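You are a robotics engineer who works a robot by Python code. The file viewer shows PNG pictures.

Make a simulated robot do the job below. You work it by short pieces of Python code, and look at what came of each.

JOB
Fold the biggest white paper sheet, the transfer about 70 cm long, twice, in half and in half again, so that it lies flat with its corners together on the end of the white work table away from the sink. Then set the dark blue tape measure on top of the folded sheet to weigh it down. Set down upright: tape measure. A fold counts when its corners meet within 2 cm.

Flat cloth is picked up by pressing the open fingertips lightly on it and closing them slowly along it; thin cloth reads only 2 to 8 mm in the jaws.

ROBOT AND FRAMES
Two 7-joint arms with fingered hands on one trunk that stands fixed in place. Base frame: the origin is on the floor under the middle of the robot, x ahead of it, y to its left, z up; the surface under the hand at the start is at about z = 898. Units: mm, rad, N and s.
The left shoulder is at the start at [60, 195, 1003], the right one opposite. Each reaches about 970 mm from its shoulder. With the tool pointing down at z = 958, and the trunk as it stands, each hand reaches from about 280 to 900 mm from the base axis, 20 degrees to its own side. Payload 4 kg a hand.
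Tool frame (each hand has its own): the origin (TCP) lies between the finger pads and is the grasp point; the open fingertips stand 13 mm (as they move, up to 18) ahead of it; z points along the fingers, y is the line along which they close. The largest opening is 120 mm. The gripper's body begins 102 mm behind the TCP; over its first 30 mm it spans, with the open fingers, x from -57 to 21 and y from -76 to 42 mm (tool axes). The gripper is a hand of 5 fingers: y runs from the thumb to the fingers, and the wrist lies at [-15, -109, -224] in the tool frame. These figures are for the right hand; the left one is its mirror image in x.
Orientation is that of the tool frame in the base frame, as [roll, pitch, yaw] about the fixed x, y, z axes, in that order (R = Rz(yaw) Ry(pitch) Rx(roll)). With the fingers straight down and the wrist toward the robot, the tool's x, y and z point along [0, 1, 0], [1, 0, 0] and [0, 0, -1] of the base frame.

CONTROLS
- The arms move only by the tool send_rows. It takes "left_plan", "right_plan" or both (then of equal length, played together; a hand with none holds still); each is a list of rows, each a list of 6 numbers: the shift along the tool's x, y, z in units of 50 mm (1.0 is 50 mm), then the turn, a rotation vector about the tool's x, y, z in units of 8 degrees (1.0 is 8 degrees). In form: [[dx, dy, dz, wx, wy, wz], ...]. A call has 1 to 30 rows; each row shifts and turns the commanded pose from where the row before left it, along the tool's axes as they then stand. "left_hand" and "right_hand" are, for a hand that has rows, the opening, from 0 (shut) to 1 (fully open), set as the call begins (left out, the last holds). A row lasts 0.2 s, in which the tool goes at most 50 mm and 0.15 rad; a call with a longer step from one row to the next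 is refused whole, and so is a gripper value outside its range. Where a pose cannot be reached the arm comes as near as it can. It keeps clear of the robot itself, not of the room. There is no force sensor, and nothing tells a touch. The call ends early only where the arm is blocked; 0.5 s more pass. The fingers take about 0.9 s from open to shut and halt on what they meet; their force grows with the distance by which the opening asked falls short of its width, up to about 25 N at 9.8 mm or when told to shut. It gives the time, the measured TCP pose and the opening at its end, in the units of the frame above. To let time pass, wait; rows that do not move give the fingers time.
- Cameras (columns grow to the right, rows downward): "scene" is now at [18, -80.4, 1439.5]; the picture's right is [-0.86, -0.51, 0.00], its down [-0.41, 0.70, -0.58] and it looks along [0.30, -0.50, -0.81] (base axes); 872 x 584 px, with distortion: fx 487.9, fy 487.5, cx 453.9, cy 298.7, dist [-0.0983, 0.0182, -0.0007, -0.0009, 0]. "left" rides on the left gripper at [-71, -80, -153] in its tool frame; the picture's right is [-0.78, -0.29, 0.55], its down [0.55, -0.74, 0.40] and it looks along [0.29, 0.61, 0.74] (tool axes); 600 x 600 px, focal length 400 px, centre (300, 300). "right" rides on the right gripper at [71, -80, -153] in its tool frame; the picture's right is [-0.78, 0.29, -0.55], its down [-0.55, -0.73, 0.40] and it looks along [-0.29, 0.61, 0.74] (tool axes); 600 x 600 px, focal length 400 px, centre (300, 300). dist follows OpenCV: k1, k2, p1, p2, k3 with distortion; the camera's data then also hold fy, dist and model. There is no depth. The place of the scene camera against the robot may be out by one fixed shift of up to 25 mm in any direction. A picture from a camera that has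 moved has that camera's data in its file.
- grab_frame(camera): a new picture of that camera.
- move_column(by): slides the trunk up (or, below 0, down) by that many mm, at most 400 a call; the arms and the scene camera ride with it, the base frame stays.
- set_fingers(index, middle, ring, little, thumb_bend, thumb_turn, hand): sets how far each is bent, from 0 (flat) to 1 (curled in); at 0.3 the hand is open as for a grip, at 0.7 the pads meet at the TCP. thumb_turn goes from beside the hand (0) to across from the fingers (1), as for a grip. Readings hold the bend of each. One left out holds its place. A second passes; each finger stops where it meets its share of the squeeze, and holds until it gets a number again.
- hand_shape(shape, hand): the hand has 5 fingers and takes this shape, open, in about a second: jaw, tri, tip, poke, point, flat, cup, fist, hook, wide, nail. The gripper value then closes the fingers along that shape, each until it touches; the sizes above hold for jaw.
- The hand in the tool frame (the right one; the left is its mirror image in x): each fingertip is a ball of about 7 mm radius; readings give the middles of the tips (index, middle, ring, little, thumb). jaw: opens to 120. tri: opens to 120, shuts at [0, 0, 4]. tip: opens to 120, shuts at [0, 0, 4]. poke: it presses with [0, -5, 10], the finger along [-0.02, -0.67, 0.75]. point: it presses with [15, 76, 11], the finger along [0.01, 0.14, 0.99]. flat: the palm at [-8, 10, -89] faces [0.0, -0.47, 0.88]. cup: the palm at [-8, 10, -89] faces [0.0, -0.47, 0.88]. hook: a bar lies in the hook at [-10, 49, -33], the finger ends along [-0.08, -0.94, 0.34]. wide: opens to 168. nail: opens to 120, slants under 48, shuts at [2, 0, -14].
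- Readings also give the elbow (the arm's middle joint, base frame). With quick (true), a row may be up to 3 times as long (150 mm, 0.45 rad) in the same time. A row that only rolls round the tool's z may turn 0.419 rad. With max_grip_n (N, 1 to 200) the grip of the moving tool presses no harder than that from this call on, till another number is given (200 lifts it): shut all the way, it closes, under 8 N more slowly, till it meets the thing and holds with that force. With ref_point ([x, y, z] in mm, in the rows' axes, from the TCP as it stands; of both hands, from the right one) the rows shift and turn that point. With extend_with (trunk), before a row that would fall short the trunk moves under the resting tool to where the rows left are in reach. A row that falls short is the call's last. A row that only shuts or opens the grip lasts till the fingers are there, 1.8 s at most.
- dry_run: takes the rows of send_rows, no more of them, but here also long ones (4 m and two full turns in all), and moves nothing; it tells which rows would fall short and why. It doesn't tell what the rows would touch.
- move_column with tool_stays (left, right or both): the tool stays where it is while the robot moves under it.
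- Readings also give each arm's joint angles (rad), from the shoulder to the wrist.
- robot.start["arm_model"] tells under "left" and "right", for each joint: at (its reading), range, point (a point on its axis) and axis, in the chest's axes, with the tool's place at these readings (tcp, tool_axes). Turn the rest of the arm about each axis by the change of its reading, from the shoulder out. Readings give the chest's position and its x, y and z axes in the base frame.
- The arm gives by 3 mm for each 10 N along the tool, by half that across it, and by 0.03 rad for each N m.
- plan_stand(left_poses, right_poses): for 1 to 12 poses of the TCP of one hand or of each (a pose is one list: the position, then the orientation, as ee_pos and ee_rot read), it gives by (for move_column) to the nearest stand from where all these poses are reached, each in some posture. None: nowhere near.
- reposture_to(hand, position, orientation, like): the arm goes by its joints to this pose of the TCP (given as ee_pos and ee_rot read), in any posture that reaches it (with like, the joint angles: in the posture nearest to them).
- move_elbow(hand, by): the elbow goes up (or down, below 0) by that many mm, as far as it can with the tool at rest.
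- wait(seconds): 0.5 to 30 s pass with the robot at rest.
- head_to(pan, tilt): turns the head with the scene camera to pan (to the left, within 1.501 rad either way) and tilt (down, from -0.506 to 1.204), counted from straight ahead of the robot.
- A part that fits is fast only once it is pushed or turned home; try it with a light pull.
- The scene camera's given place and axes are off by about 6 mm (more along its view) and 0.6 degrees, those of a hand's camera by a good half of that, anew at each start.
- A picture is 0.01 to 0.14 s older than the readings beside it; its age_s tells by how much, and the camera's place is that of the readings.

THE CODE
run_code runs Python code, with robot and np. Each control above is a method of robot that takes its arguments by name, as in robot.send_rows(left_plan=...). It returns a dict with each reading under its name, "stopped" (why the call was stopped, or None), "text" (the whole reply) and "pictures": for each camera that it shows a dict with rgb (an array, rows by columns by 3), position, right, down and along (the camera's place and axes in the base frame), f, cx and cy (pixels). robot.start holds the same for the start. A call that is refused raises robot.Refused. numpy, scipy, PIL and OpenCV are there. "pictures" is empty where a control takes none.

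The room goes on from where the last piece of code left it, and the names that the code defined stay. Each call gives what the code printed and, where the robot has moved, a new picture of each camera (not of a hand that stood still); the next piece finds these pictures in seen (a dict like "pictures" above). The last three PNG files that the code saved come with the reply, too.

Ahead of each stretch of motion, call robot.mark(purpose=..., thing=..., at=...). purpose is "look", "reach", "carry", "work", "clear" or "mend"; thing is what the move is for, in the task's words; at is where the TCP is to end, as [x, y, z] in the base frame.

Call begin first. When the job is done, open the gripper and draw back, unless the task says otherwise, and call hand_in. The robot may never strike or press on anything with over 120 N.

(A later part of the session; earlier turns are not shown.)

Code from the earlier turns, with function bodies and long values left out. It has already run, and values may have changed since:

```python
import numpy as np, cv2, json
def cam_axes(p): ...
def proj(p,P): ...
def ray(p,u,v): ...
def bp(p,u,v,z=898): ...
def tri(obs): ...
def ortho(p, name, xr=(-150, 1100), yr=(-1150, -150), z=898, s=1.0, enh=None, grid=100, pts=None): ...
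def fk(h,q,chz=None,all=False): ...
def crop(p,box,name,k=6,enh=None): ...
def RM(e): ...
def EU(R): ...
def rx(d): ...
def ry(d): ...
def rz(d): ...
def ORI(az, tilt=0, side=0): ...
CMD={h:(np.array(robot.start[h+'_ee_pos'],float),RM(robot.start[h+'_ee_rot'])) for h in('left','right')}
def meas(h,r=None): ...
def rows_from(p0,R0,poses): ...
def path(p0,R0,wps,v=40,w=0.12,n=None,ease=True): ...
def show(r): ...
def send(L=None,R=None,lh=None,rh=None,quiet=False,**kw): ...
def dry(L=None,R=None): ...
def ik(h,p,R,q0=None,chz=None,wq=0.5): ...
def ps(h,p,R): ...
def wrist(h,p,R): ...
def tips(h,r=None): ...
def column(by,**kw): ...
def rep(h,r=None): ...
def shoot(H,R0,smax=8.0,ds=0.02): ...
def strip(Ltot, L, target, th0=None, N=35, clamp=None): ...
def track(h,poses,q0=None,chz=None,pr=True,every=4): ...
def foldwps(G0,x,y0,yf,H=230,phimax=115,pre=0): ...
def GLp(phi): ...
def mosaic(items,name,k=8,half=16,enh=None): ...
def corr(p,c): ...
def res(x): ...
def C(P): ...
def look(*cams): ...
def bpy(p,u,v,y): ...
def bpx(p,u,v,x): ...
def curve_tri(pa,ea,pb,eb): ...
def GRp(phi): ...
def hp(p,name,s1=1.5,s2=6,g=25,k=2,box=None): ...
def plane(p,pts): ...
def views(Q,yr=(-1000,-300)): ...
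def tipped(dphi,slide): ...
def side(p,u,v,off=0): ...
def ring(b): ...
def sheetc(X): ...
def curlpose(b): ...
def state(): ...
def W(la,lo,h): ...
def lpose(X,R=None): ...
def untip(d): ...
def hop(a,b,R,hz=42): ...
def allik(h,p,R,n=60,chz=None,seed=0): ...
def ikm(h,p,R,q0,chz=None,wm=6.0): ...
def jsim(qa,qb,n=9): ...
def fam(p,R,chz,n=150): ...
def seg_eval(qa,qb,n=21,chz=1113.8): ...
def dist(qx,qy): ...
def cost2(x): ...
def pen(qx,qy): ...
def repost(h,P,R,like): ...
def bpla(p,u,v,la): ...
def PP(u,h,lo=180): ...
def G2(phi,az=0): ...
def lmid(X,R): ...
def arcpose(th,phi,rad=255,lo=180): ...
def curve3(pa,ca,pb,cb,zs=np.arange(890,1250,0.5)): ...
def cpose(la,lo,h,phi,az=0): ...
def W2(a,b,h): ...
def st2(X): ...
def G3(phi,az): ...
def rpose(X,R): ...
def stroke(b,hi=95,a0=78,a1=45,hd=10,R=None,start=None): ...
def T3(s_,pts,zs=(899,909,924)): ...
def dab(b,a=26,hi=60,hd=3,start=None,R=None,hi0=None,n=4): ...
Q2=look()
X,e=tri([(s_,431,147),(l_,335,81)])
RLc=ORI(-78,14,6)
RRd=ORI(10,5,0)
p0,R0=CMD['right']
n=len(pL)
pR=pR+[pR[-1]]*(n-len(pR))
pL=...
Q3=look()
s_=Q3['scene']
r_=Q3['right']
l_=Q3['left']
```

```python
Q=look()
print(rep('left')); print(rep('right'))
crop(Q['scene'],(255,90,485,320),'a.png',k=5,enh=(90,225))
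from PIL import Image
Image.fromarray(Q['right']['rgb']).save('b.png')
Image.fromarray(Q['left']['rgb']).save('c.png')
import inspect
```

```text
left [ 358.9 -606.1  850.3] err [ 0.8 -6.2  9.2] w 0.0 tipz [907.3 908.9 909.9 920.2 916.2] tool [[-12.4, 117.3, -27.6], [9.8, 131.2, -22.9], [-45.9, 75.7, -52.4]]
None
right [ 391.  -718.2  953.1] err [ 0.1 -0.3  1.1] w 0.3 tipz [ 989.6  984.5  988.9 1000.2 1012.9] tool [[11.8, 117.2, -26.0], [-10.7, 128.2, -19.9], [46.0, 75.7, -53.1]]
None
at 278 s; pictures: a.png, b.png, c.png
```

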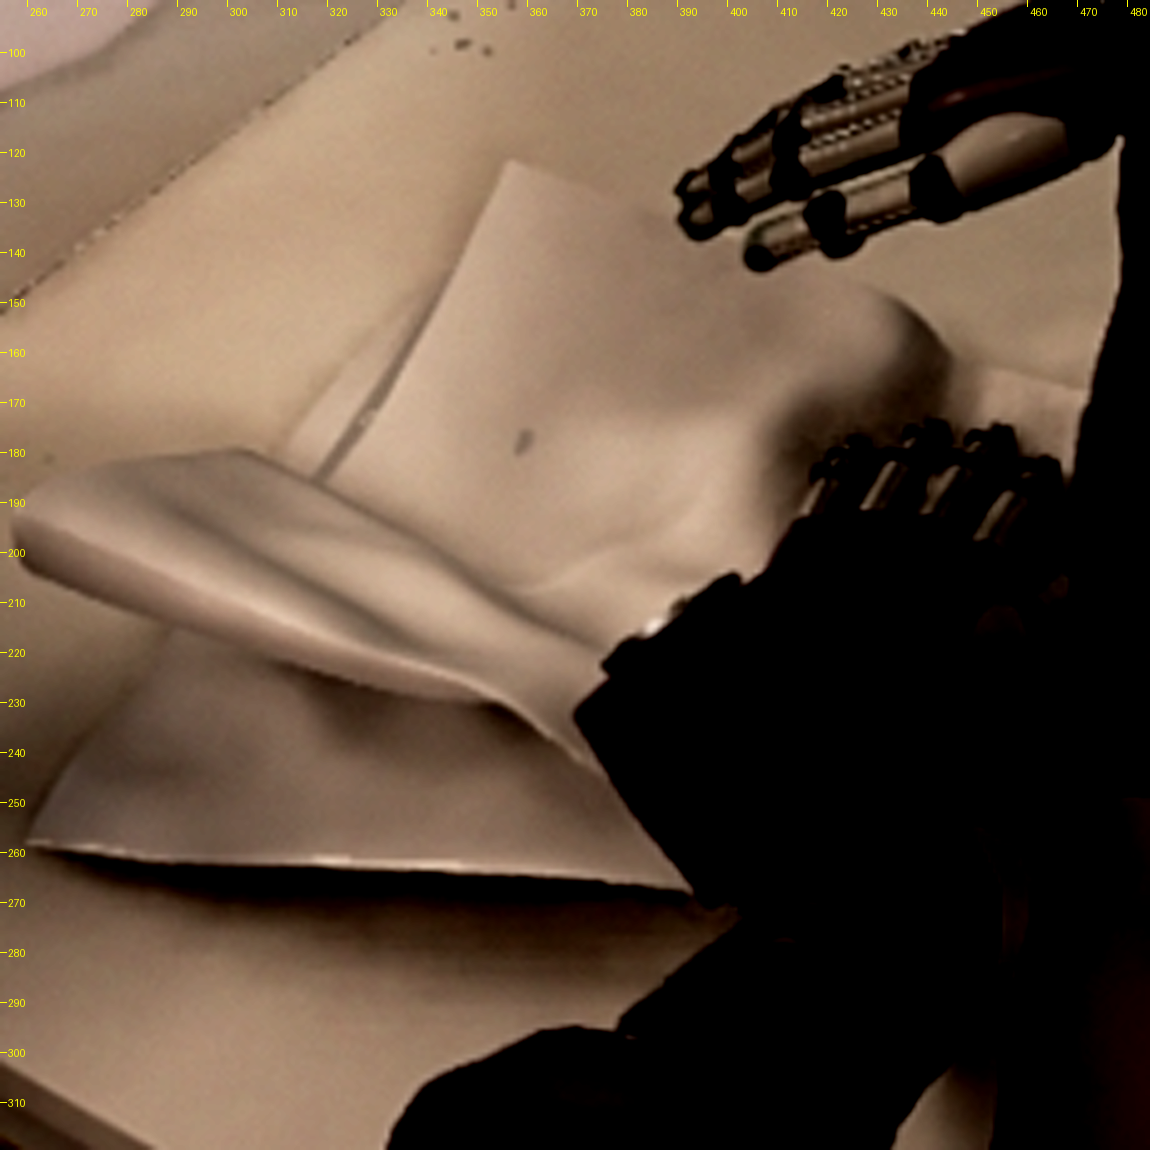

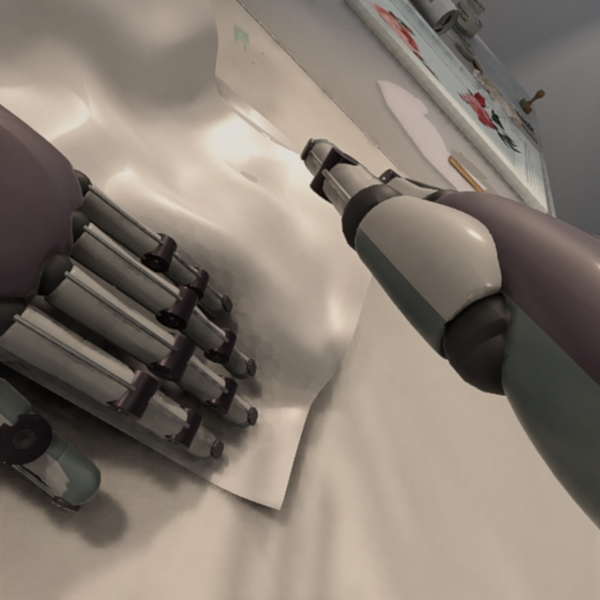

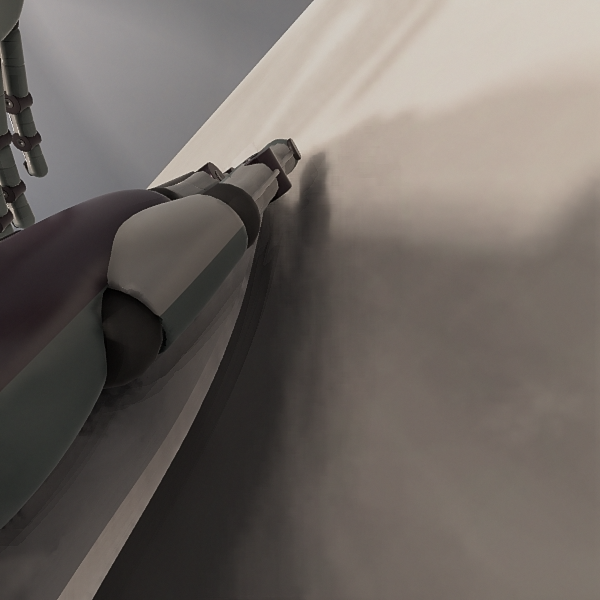

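```python
robot.mark(purpose='work',thing='white paper sheet: pull the top flap flat to bring the corners together',at=[float(v) for v in rpose(W2(190,305,7),RRd)[0]])
p0,R0=CMD['right']
dn=path(p0,R0,[rpose(W2(148,305,30),RRd),rpose(W2(150,305,7),RRd)],n=5)
r=send(R=dn+[dn[-1]],quiet=True)
print(st2(tips('right')[1]) if True else '')
Q=look()
crop(Q['scene'],(255,90,485,320),'a.png',k=5,enh=(90,225))
Image.fromarray(Q['right']['rgb']).save('b.png')
rep('right'); rep('left')
```

```text
[149.2 304.9   8.1]
right [ 395.3 -718.2  875.3] err [0.2 0.  1.3] w 0.3 tipz [912.2 907.1 911.4 922.6 935.5] tool [[11.8, 117.2, -26.0], [-10.7, 128.2, -19.9], [46.8, 75.8, -53.3]]
left [ 360.3 -604.9  851.4] err [ 2.2 -5.  10.3] w 0.0 tipz [906.1 905.8 911.1 920.5 917.3] tool [[-13.0, 116.7, -25.6], [10.6, 128.2, -19.4], [-45.9, 75.7, -52.4]]
at 280 s; pictures: scene, right, a.png, b.png
```

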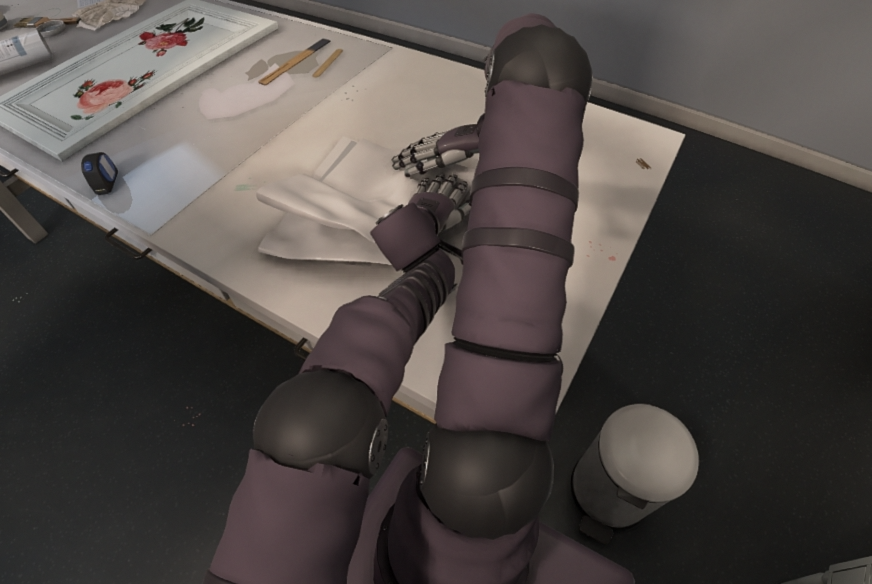

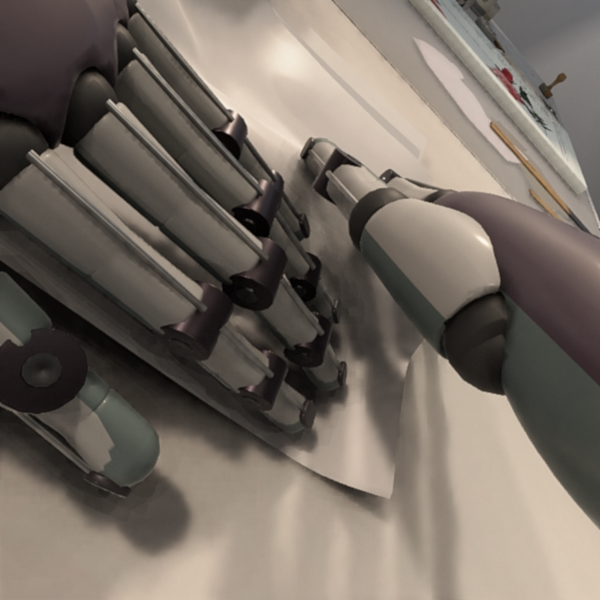

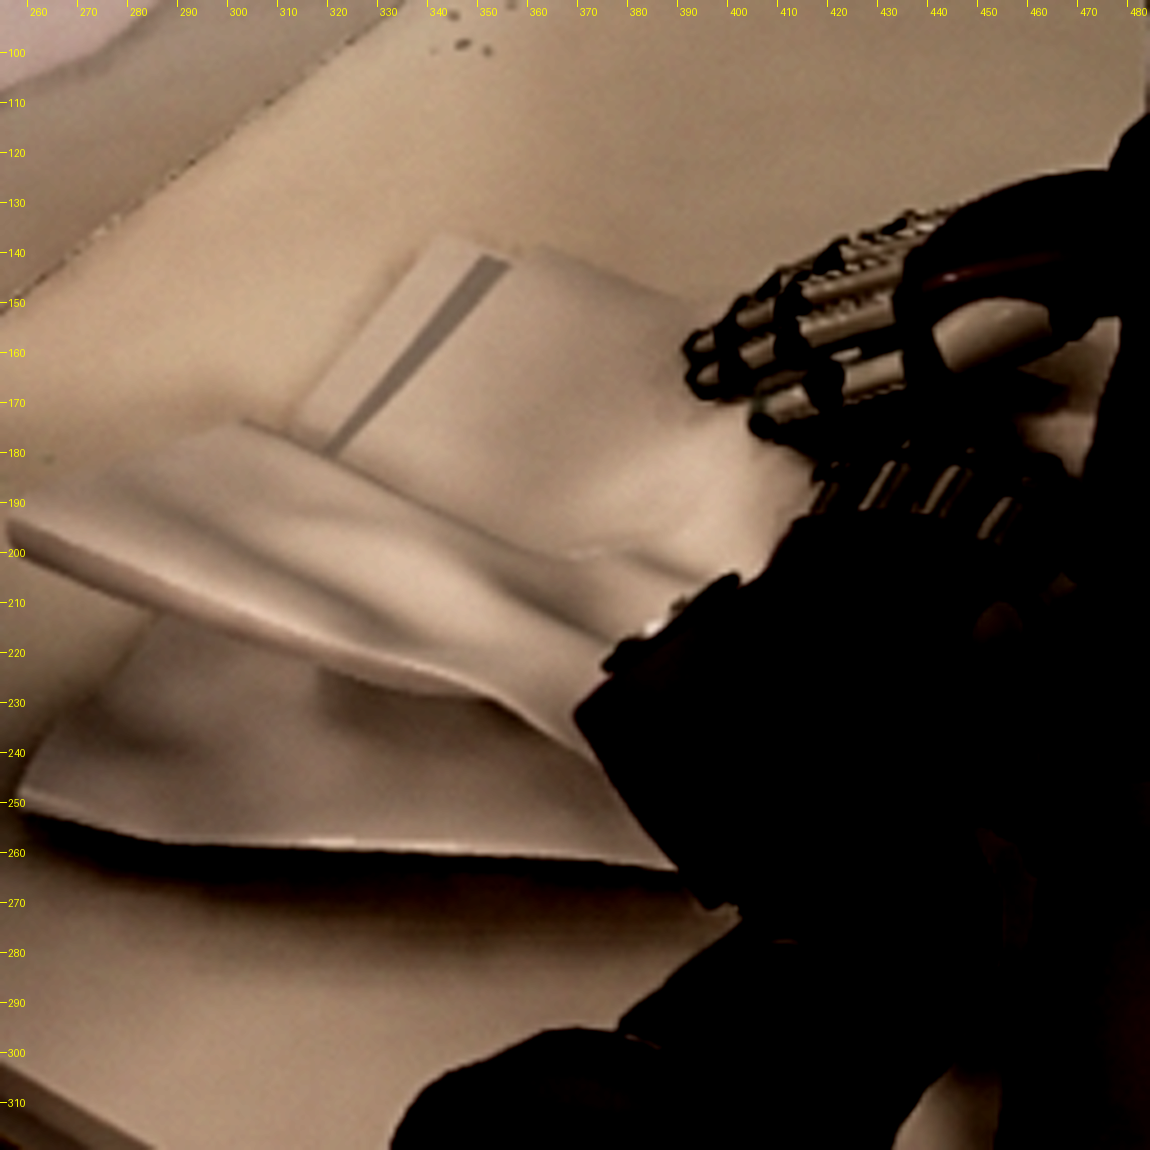

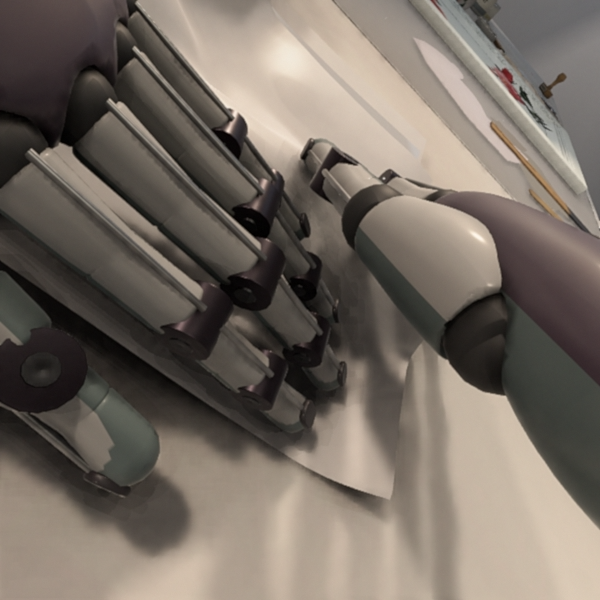

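```python
crop(Q['scene'],(300,115,400,195),'a.png',k=11,enh=(130,225))
crop(Q['right'],(260,0,460,200),'b.png',k=5,enh=(130,225))
T3(Q['scene'],[('D',(342,135)),('T2',(355,141)),('C',(362,138)),('A',(257,249)),('B',(256,195)),('e1',(313,173)),('e2',(319,181))],zs=(901,909,924))
```

```text
D (342, 135) [[297.1, 350.5, 2.0], [290.4, 341.0, 10.0], [278.0, 323.3, 25.0]]
T2 (355, 141) [[260.6, 340.9, 2.0], [254.5, 331.5, 10.0], [242.9, 314.0, 25.0]]
C (362, 138) [[251.2, 355.2, 2.0], [245.2, 345.7, 10.0], [233.9, 327.9, 25.0]]
A (257, 249) [[283.9, 7.2, 2.0], [277.4, 2.0, 10.0], [265.3, -7.7, 25.0]]
B (256, 195) [[365.7, 125.4, 2.0], [358.2, 118.7, 10.0], [344.1, 106.3, 25.0]]
e1 (313, 173) [[292.5, 219.2, 2.0], [286.0, 211.3, 10.0], [273.6, 196.7, 25.0]]
e2 (319, 181) [[268.9, 202.0, 2.0], [262.6, 194.4, 10.0], [250.8, 180.1, 25.0]]
at 280 s; pictures: a.png, b.png
```

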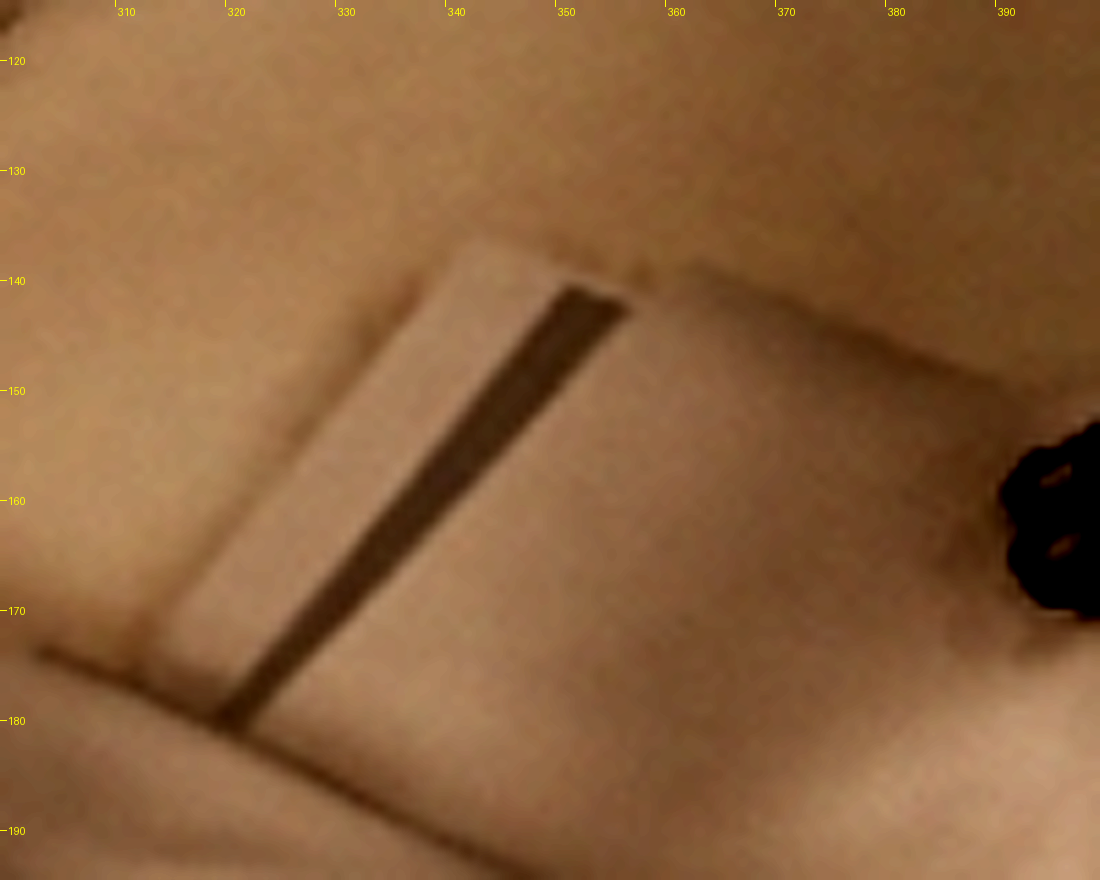

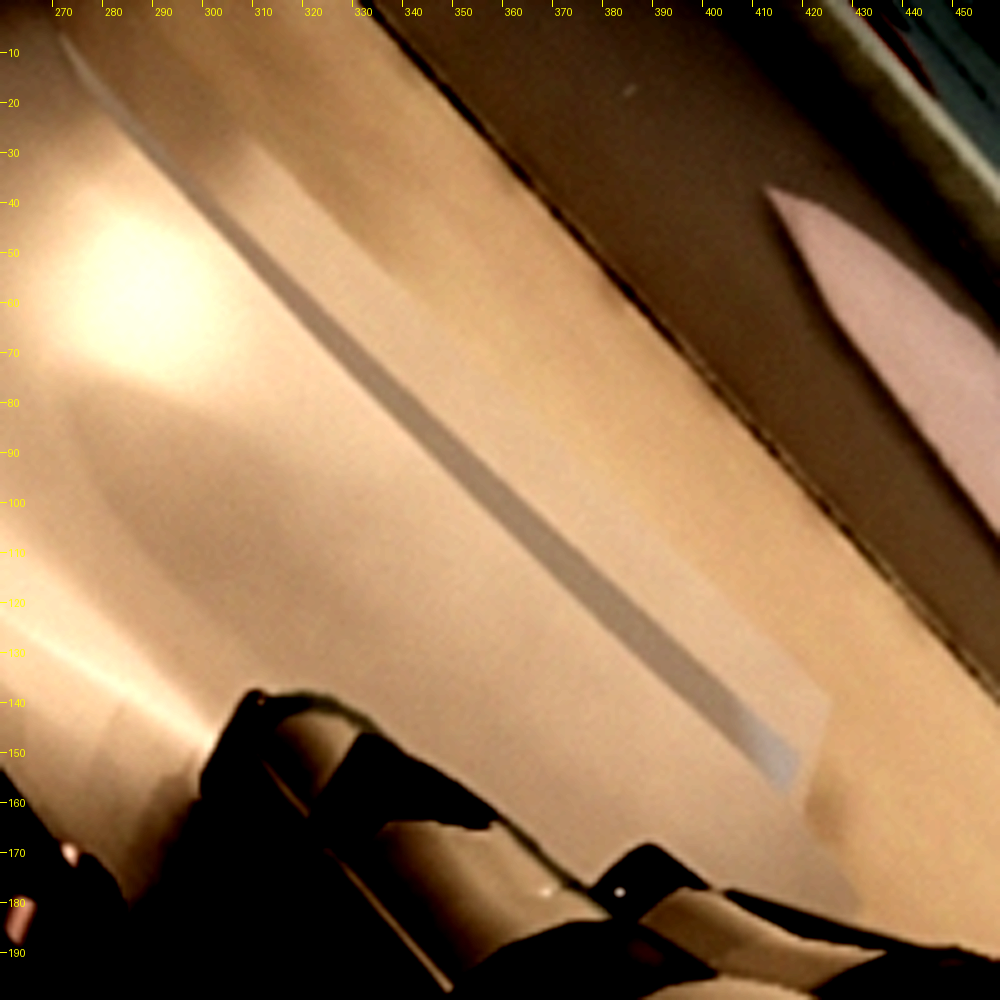

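```python
p0,R0=CMD['right']
dr=path(p0,R0,[rpose(W2(195,302,6),RRd)],n=7)
r=send(R=dr,quiet=True)
print(st2(tips('right')[1]))
Q=look()
crop(Q['scene'],(255,90,485,320),'a.png',k=5,enh=(90,225))
crop(Q['right'],(260,0,520,260),'b.png',k=4,enh=(130,225))
rep('right'); rep('left')
```

```text
[193.2 302.1   6.6]
right [ 438.2 -708.   874. ] err [-0.7 -0.6  1. ] w 0.3 tipz [910.6 905.6 910.  921.4 933.3] tool [[11.8, 117.2, -26.0], [-10.7, 128.2, -19.9], [45.2, 76.1, -52.7]]
left [ 360.3 -604.9  851.5] err [ 2.2 -5.  10.4] w 0.0 tipz [907.2 906.1 911.3 920.7 917.5] tool [[-11.6, 118.1, -25.8], [10.6, 128.2, -19.4], [-45.9, 75.7, -52.4]]
at 283 s; pictures: scene, right, a.png, b.png
```

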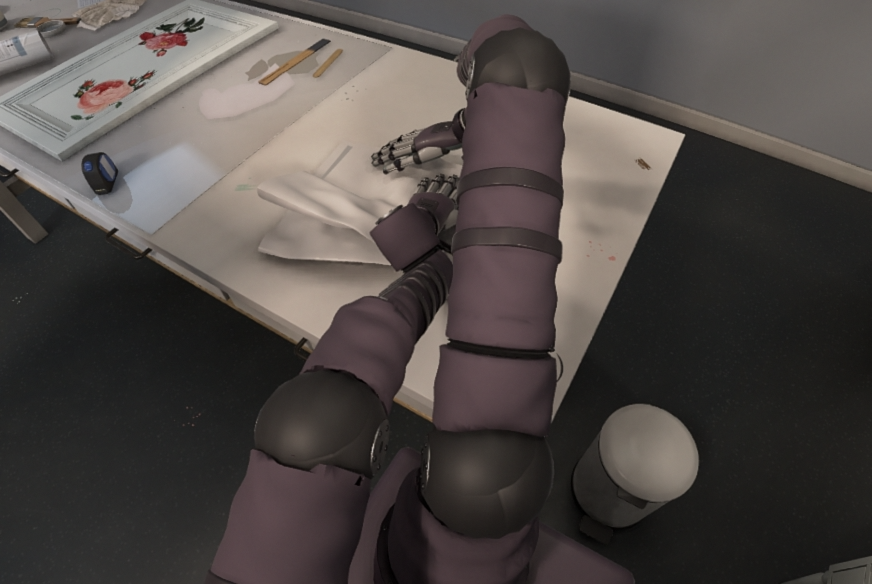

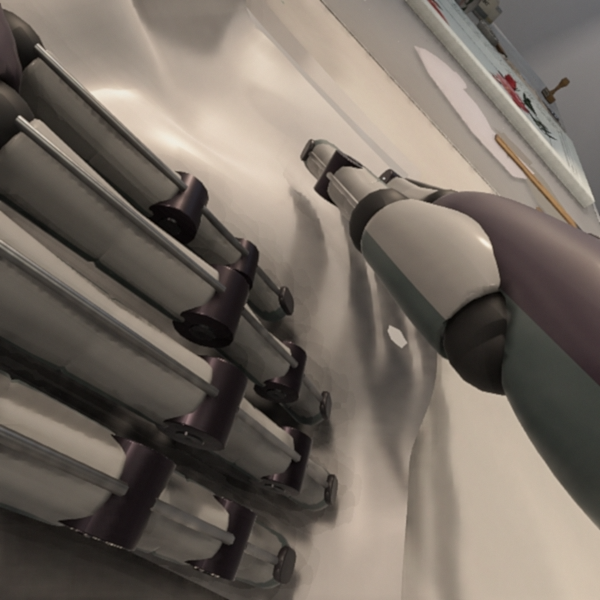

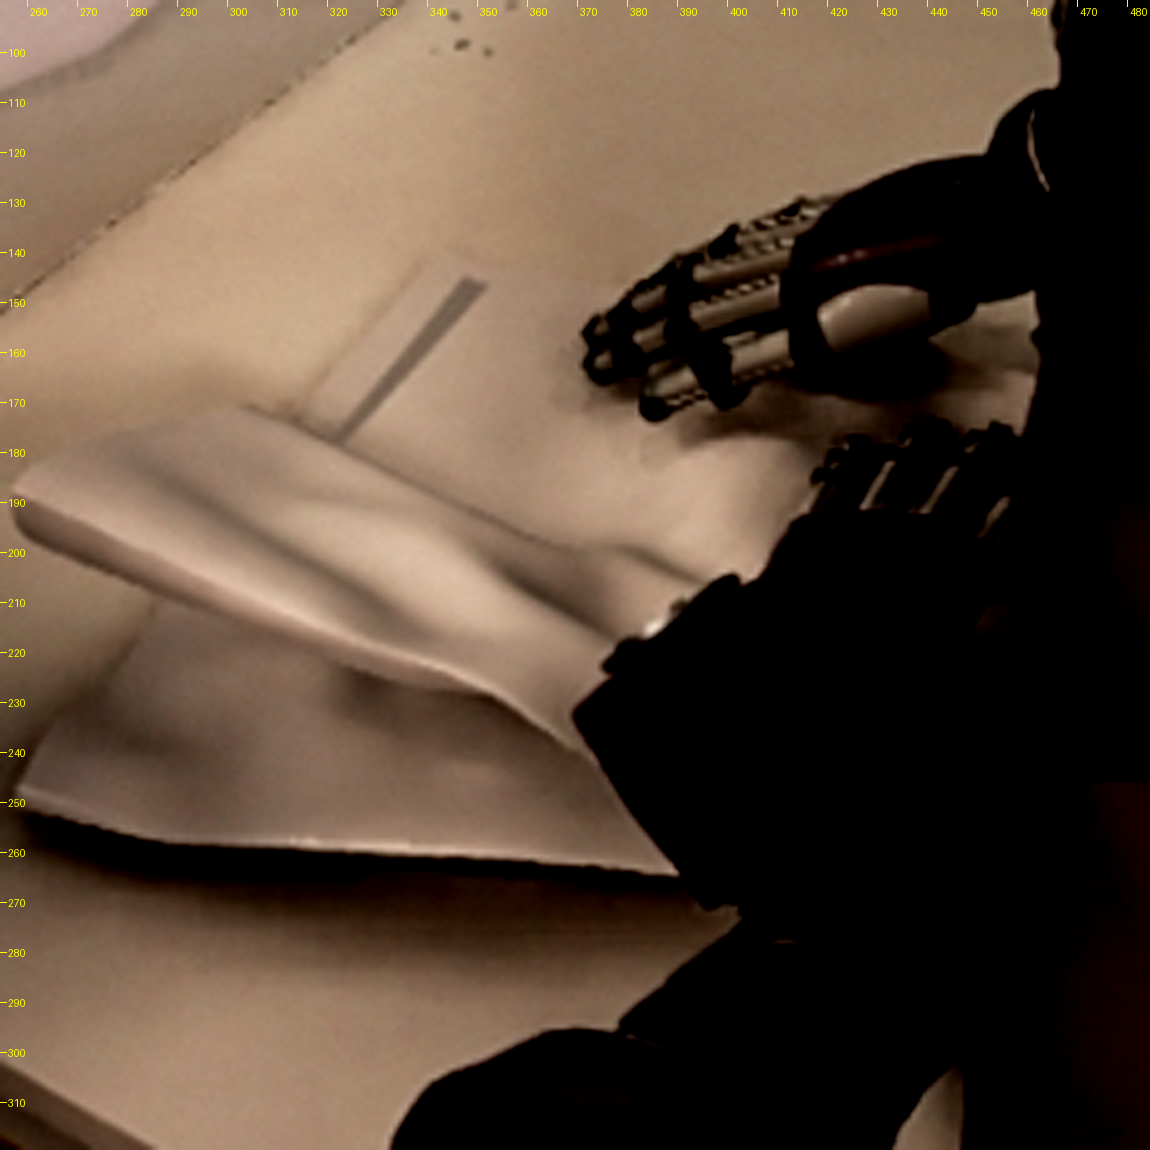

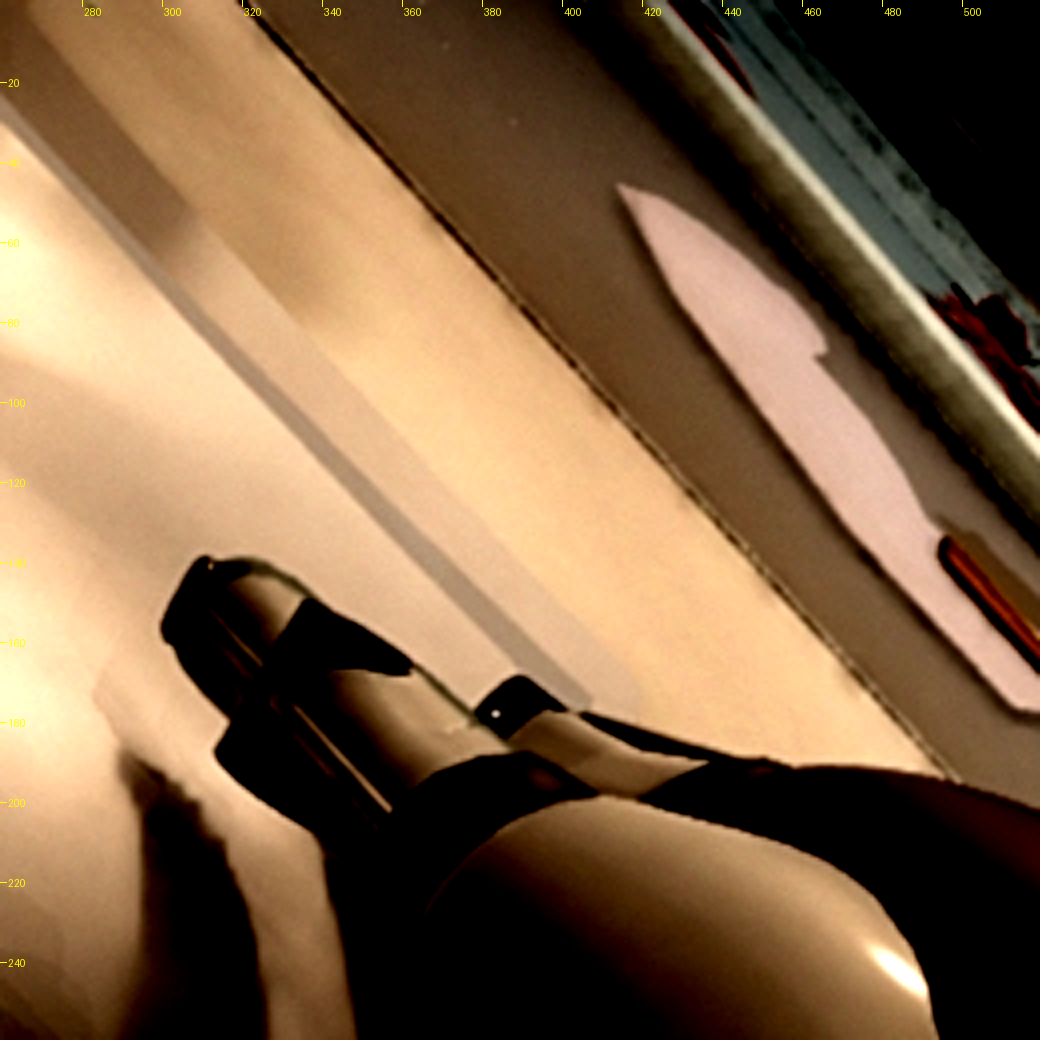

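```python
Qs=[look() for i in range(4)]
def avg(Qs,c):
    p=dict(Qs[0][c]); p['rgb']=np.mean([q[c]['rgb'].astype(float) for q in Qs],0).astype(np.uint8); return p
S=avg(Qs,'scene'); Rr=avg(Qs,'right')
crop(S,(300,115,400,195),'a.png',k=11,enh=(150,205))
crop(Rr,(300,200,560,600),'b.png',k=3,enh=(60,215))
T3(S,[('D',(340,141)),('T2',(347,145)),('C?',(352,146)),('e1',(314,172)),('e2',(320,178))],zs=(901,905,909))
```

```text
D (340, 141) [[291.0, 330.3, 2.0], [287.7, 325.7, 6.0], [284.5, 321.1, 10.0]]
T2 (347, 145) [[270.2, 322.9, 2.0], [267.1, 318.4, 6.0], [264.0, 313.8, 10.0]]
C? (352, 146) [[258.6, 323.4, 2.0], [255.6, 318.8, 6.0], [252.5, 314.3, 10.0]]
e1 (314, 172) [[292.1, 222.6, 2.0], [288.8, 218.7, 6.0], [285.6, 214.7, 10.0]]
e2 (320, 178) [[271.4, 210.6, 2.0], [268.3, 206.7, 6.0], [265.1, 202.8, 10.0]]
at 283 s; pictures: a.png, b.png
```

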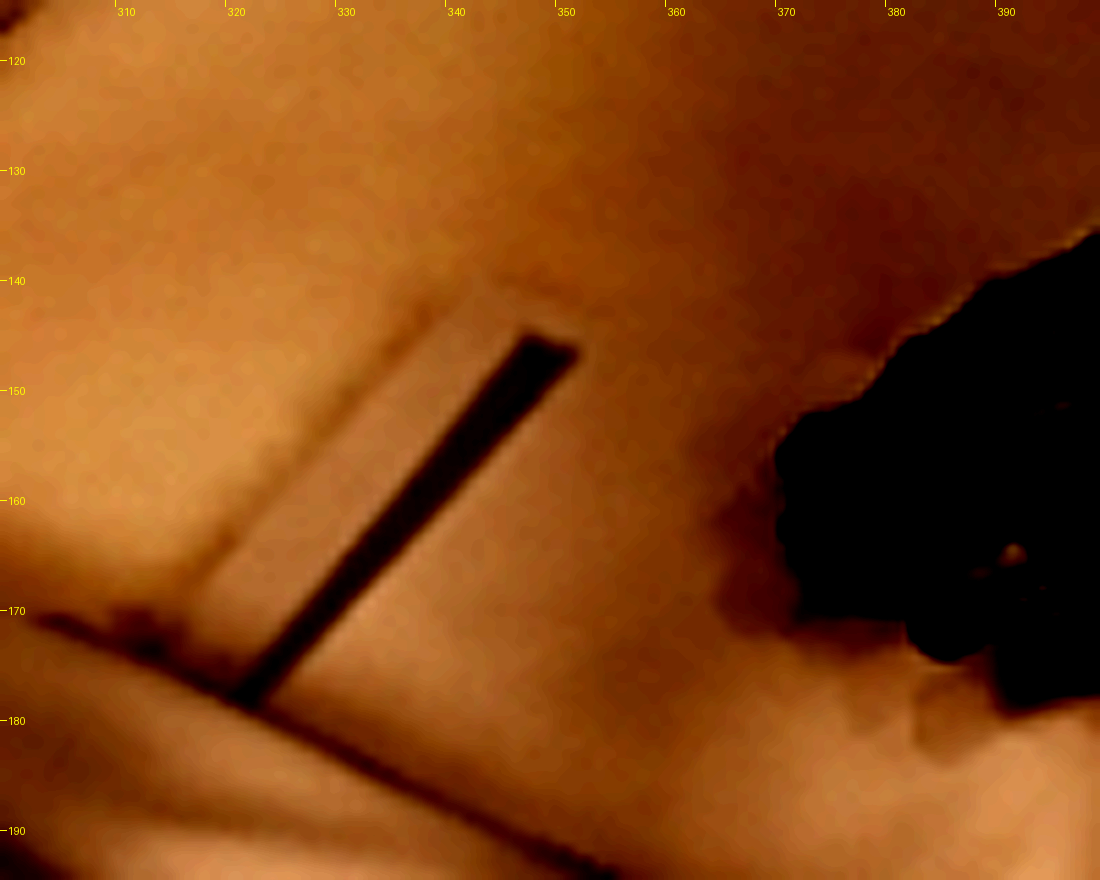

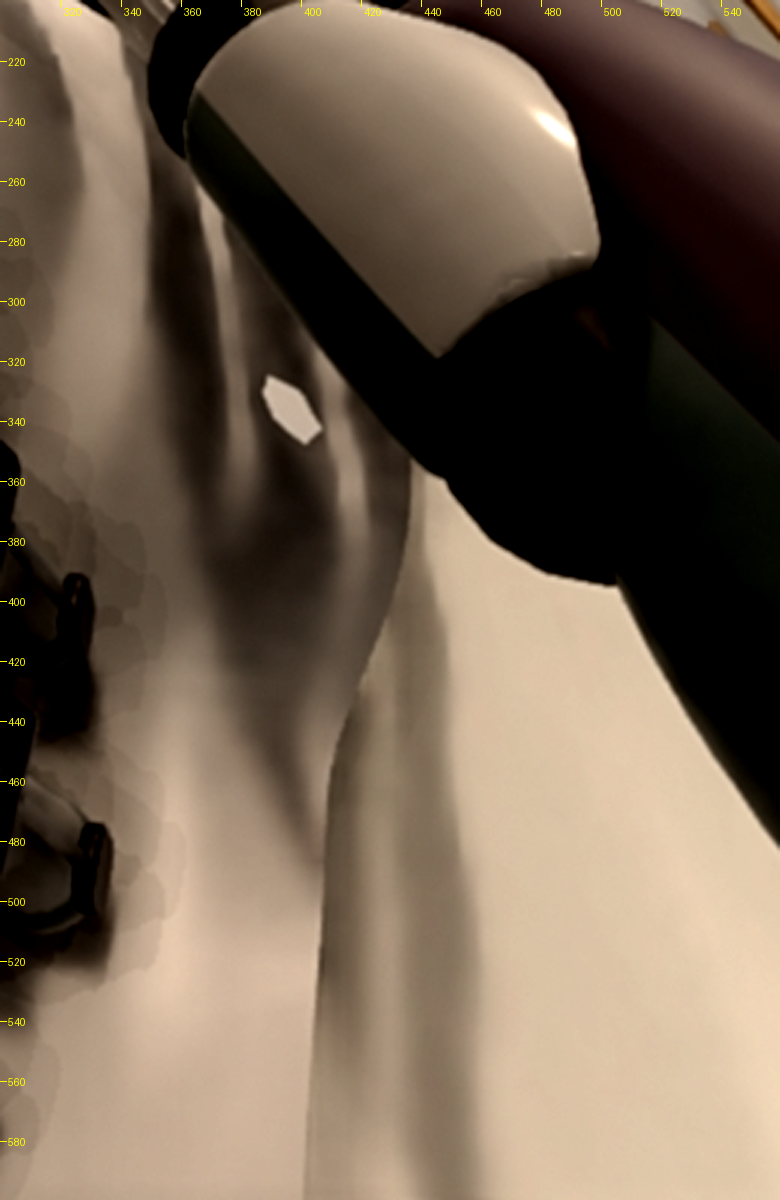

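```python
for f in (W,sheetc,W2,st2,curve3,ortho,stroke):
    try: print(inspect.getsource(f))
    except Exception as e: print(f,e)
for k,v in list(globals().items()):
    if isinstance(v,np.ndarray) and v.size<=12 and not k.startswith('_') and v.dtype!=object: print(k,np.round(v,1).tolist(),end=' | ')
print()
T3(Rr,[('e',(401,598)),('e',(405,520)),('e',(410,450)),('e',(420,425)),('e',(430,400)),('e',(436,370)),('e',(437,352))],zs=(902,909,919))
```

```text
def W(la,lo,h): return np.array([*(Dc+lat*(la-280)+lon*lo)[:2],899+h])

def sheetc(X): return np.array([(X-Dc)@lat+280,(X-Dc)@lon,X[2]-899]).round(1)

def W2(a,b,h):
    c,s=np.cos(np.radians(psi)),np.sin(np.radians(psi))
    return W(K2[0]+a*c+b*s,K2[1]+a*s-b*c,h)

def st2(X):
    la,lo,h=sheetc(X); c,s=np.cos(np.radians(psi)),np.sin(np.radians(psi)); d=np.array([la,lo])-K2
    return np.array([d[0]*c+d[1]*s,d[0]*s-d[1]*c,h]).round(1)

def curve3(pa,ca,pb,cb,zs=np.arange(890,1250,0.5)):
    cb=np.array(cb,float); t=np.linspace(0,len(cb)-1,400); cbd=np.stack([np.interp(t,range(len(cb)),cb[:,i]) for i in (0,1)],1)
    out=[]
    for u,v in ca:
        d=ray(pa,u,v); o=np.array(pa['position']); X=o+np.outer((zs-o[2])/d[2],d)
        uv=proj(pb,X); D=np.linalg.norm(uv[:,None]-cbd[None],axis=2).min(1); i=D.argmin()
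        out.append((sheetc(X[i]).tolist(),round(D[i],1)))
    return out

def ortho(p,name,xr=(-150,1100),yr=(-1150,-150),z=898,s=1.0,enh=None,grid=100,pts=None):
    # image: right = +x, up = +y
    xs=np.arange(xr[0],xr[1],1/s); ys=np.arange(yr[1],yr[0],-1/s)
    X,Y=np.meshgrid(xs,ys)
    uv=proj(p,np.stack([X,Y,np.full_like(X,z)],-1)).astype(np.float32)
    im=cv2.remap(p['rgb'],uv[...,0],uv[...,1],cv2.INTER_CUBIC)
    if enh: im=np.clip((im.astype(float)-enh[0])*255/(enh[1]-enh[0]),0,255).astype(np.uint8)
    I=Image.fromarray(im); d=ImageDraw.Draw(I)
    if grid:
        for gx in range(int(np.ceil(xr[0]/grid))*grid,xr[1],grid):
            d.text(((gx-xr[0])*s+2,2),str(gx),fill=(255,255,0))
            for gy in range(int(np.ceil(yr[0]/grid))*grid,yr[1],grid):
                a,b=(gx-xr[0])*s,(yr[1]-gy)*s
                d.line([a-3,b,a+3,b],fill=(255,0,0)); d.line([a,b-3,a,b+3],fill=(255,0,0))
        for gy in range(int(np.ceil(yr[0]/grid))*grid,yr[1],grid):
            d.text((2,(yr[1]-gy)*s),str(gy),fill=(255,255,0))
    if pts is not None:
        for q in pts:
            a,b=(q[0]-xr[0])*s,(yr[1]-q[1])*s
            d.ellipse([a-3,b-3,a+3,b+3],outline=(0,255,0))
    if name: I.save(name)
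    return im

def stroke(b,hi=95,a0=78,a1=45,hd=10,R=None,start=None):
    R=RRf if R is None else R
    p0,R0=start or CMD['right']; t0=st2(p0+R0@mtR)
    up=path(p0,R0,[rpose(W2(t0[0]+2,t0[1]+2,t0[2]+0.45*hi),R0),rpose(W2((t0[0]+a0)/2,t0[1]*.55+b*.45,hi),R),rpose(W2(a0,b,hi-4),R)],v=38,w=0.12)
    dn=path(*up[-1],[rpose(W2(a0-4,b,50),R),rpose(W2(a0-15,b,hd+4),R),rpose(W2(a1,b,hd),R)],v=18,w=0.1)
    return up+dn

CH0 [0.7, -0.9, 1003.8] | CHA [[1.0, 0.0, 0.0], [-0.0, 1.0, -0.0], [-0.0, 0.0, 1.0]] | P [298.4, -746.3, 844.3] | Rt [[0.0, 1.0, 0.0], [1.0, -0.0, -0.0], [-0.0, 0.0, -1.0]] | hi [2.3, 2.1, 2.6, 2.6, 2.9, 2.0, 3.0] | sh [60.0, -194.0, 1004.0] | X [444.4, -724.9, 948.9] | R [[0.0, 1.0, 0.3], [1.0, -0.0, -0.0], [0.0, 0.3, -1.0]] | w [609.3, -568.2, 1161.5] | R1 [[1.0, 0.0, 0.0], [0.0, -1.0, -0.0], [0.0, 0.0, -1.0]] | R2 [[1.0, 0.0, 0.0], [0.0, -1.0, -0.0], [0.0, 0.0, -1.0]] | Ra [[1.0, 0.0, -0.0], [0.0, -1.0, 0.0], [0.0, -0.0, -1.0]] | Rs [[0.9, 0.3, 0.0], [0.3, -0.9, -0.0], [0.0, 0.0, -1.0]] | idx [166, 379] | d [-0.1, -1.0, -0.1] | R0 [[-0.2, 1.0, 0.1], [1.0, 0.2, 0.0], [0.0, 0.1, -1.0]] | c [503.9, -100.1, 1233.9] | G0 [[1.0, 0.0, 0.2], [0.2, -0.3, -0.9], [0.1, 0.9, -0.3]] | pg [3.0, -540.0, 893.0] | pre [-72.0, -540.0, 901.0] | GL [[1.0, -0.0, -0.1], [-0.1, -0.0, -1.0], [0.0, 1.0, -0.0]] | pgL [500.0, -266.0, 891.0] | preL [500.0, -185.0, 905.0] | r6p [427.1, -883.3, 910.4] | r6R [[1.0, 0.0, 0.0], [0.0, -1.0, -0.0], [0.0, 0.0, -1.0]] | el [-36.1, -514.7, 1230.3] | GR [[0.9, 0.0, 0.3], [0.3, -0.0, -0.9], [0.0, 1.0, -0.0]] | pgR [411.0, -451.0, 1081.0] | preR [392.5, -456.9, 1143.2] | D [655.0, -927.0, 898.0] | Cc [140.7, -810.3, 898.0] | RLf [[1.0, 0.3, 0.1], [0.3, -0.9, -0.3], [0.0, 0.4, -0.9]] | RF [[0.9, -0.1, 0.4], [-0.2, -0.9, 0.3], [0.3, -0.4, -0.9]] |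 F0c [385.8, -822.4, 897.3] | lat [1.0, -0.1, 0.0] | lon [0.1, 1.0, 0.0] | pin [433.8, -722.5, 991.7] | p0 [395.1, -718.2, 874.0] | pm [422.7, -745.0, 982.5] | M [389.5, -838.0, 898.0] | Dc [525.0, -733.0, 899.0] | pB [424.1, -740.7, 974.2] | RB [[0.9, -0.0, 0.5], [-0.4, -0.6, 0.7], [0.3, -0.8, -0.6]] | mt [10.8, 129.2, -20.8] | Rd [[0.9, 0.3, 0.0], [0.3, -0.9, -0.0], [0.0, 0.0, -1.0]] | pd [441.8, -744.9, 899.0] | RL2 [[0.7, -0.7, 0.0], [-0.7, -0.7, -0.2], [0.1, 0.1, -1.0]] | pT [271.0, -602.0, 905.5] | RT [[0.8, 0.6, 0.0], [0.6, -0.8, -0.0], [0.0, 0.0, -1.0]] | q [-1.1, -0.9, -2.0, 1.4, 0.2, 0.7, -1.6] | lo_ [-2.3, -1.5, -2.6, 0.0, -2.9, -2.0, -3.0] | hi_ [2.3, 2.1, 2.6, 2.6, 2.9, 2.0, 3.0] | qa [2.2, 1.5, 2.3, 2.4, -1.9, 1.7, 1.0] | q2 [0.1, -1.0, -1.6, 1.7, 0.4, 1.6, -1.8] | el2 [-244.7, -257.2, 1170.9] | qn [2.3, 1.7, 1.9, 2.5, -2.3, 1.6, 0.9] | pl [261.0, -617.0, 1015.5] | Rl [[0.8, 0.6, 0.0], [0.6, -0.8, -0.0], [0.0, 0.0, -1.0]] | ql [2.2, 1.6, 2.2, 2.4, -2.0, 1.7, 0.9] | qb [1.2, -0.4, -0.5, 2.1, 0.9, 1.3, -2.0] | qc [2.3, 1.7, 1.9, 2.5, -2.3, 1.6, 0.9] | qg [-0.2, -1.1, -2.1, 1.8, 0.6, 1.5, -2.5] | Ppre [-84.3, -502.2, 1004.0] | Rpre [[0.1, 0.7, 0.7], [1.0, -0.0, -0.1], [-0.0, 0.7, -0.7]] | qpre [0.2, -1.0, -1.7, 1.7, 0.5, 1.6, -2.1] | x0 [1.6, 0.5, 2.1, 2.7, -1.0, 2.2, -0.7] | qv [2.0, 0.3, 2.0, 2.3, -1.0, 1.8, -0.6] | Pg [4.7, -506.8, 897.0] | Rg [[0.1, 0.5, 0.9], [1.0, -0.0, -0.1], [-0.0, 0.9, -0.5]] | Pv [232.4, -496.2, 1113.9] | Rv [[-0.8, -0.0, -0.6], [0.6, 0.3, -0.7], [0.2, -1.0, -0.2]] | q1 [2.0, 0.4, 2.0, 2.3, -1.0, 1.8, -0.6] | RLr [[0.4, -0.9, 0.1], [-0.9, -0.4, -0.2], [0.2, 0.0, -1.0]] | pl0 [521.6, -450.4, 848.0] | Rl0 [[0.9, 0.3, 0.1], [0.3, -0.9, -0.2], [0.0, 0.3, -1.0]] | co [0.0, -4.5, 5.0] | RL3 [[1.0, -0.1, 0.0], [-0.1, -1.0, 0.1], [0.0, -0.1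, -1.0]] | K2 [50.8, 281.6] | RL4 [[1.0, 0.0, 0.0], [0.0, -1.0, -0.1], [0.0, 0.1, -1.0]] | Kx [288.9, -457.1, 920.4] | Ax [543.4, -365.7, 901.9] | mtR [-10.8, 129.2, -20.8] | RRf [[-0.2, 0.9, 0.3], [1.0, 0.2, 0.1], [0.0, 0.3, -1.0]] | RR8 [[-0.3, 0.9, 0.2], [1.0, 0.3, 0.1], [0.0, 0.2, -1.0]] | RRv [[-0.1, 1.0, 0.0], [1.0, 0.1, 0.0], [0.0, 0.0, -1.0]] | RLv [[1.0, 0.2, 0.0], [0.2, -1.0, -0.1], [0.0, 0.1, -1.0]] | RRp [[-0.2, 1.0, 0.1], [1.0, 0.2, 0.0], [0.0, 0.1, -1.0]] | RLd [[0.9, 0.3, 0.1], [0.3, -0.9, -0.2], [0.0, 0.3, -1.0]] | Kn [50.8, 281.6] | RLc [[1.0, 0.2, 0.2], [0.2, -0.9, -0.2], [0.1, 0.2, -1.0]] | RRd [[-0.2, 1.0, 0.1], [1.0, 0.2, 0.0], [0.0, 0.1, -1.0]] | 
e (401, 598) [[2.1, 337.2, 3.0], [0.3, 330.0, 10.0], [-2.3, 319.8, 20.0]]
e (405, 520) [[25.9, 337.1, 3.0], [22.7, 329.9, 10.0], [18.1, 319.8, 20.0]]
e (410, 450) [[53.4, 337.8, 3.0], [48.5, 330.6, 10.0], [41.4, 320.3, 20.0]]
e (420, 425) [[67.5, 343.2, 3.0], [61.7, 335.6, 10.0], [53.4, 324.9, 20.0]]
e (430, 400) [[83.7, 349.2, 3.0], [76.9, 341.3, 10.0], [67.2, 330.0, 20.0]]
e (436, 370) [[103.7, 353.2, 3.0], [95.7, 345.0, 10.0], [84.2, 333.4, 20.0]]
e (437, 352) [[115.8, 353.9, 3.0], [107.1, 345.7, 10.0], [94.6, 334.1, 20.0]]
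at 283 s; pictures: none, as the robot has not moved
```

```python
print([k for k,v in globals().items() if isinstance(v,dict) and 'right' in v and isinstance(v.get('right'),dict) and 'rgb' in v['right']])
crop(Q3['right'],(200,260,400,530),'a.png',k=4,enh=(90,215))
crop(Q3['right'],(180,0,380,220),'b.png',k=5,enh=(120,235))
crop(Qs[0]['left'],(0,100,400,600),'c.png',k=2,enh=(20,160))
```

```text
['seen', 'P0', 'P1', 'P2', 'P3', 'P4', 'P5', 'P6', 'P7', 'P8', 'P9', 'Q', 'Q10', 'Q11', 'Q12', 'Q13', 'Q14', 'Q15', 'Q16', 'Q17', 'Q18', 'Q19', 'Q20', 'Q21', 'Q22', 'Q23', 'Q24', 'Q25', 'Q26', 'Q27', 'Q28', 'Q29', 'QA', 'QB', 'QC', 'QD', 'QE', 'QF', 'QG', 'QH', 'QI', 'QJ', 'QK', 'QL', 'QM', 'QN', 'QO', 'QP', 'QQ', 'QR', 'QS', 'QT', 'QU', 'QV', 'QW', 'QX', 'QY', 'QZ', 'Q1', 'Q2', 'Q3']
at 283 s; pictures: a.png, b.png, c.png
```

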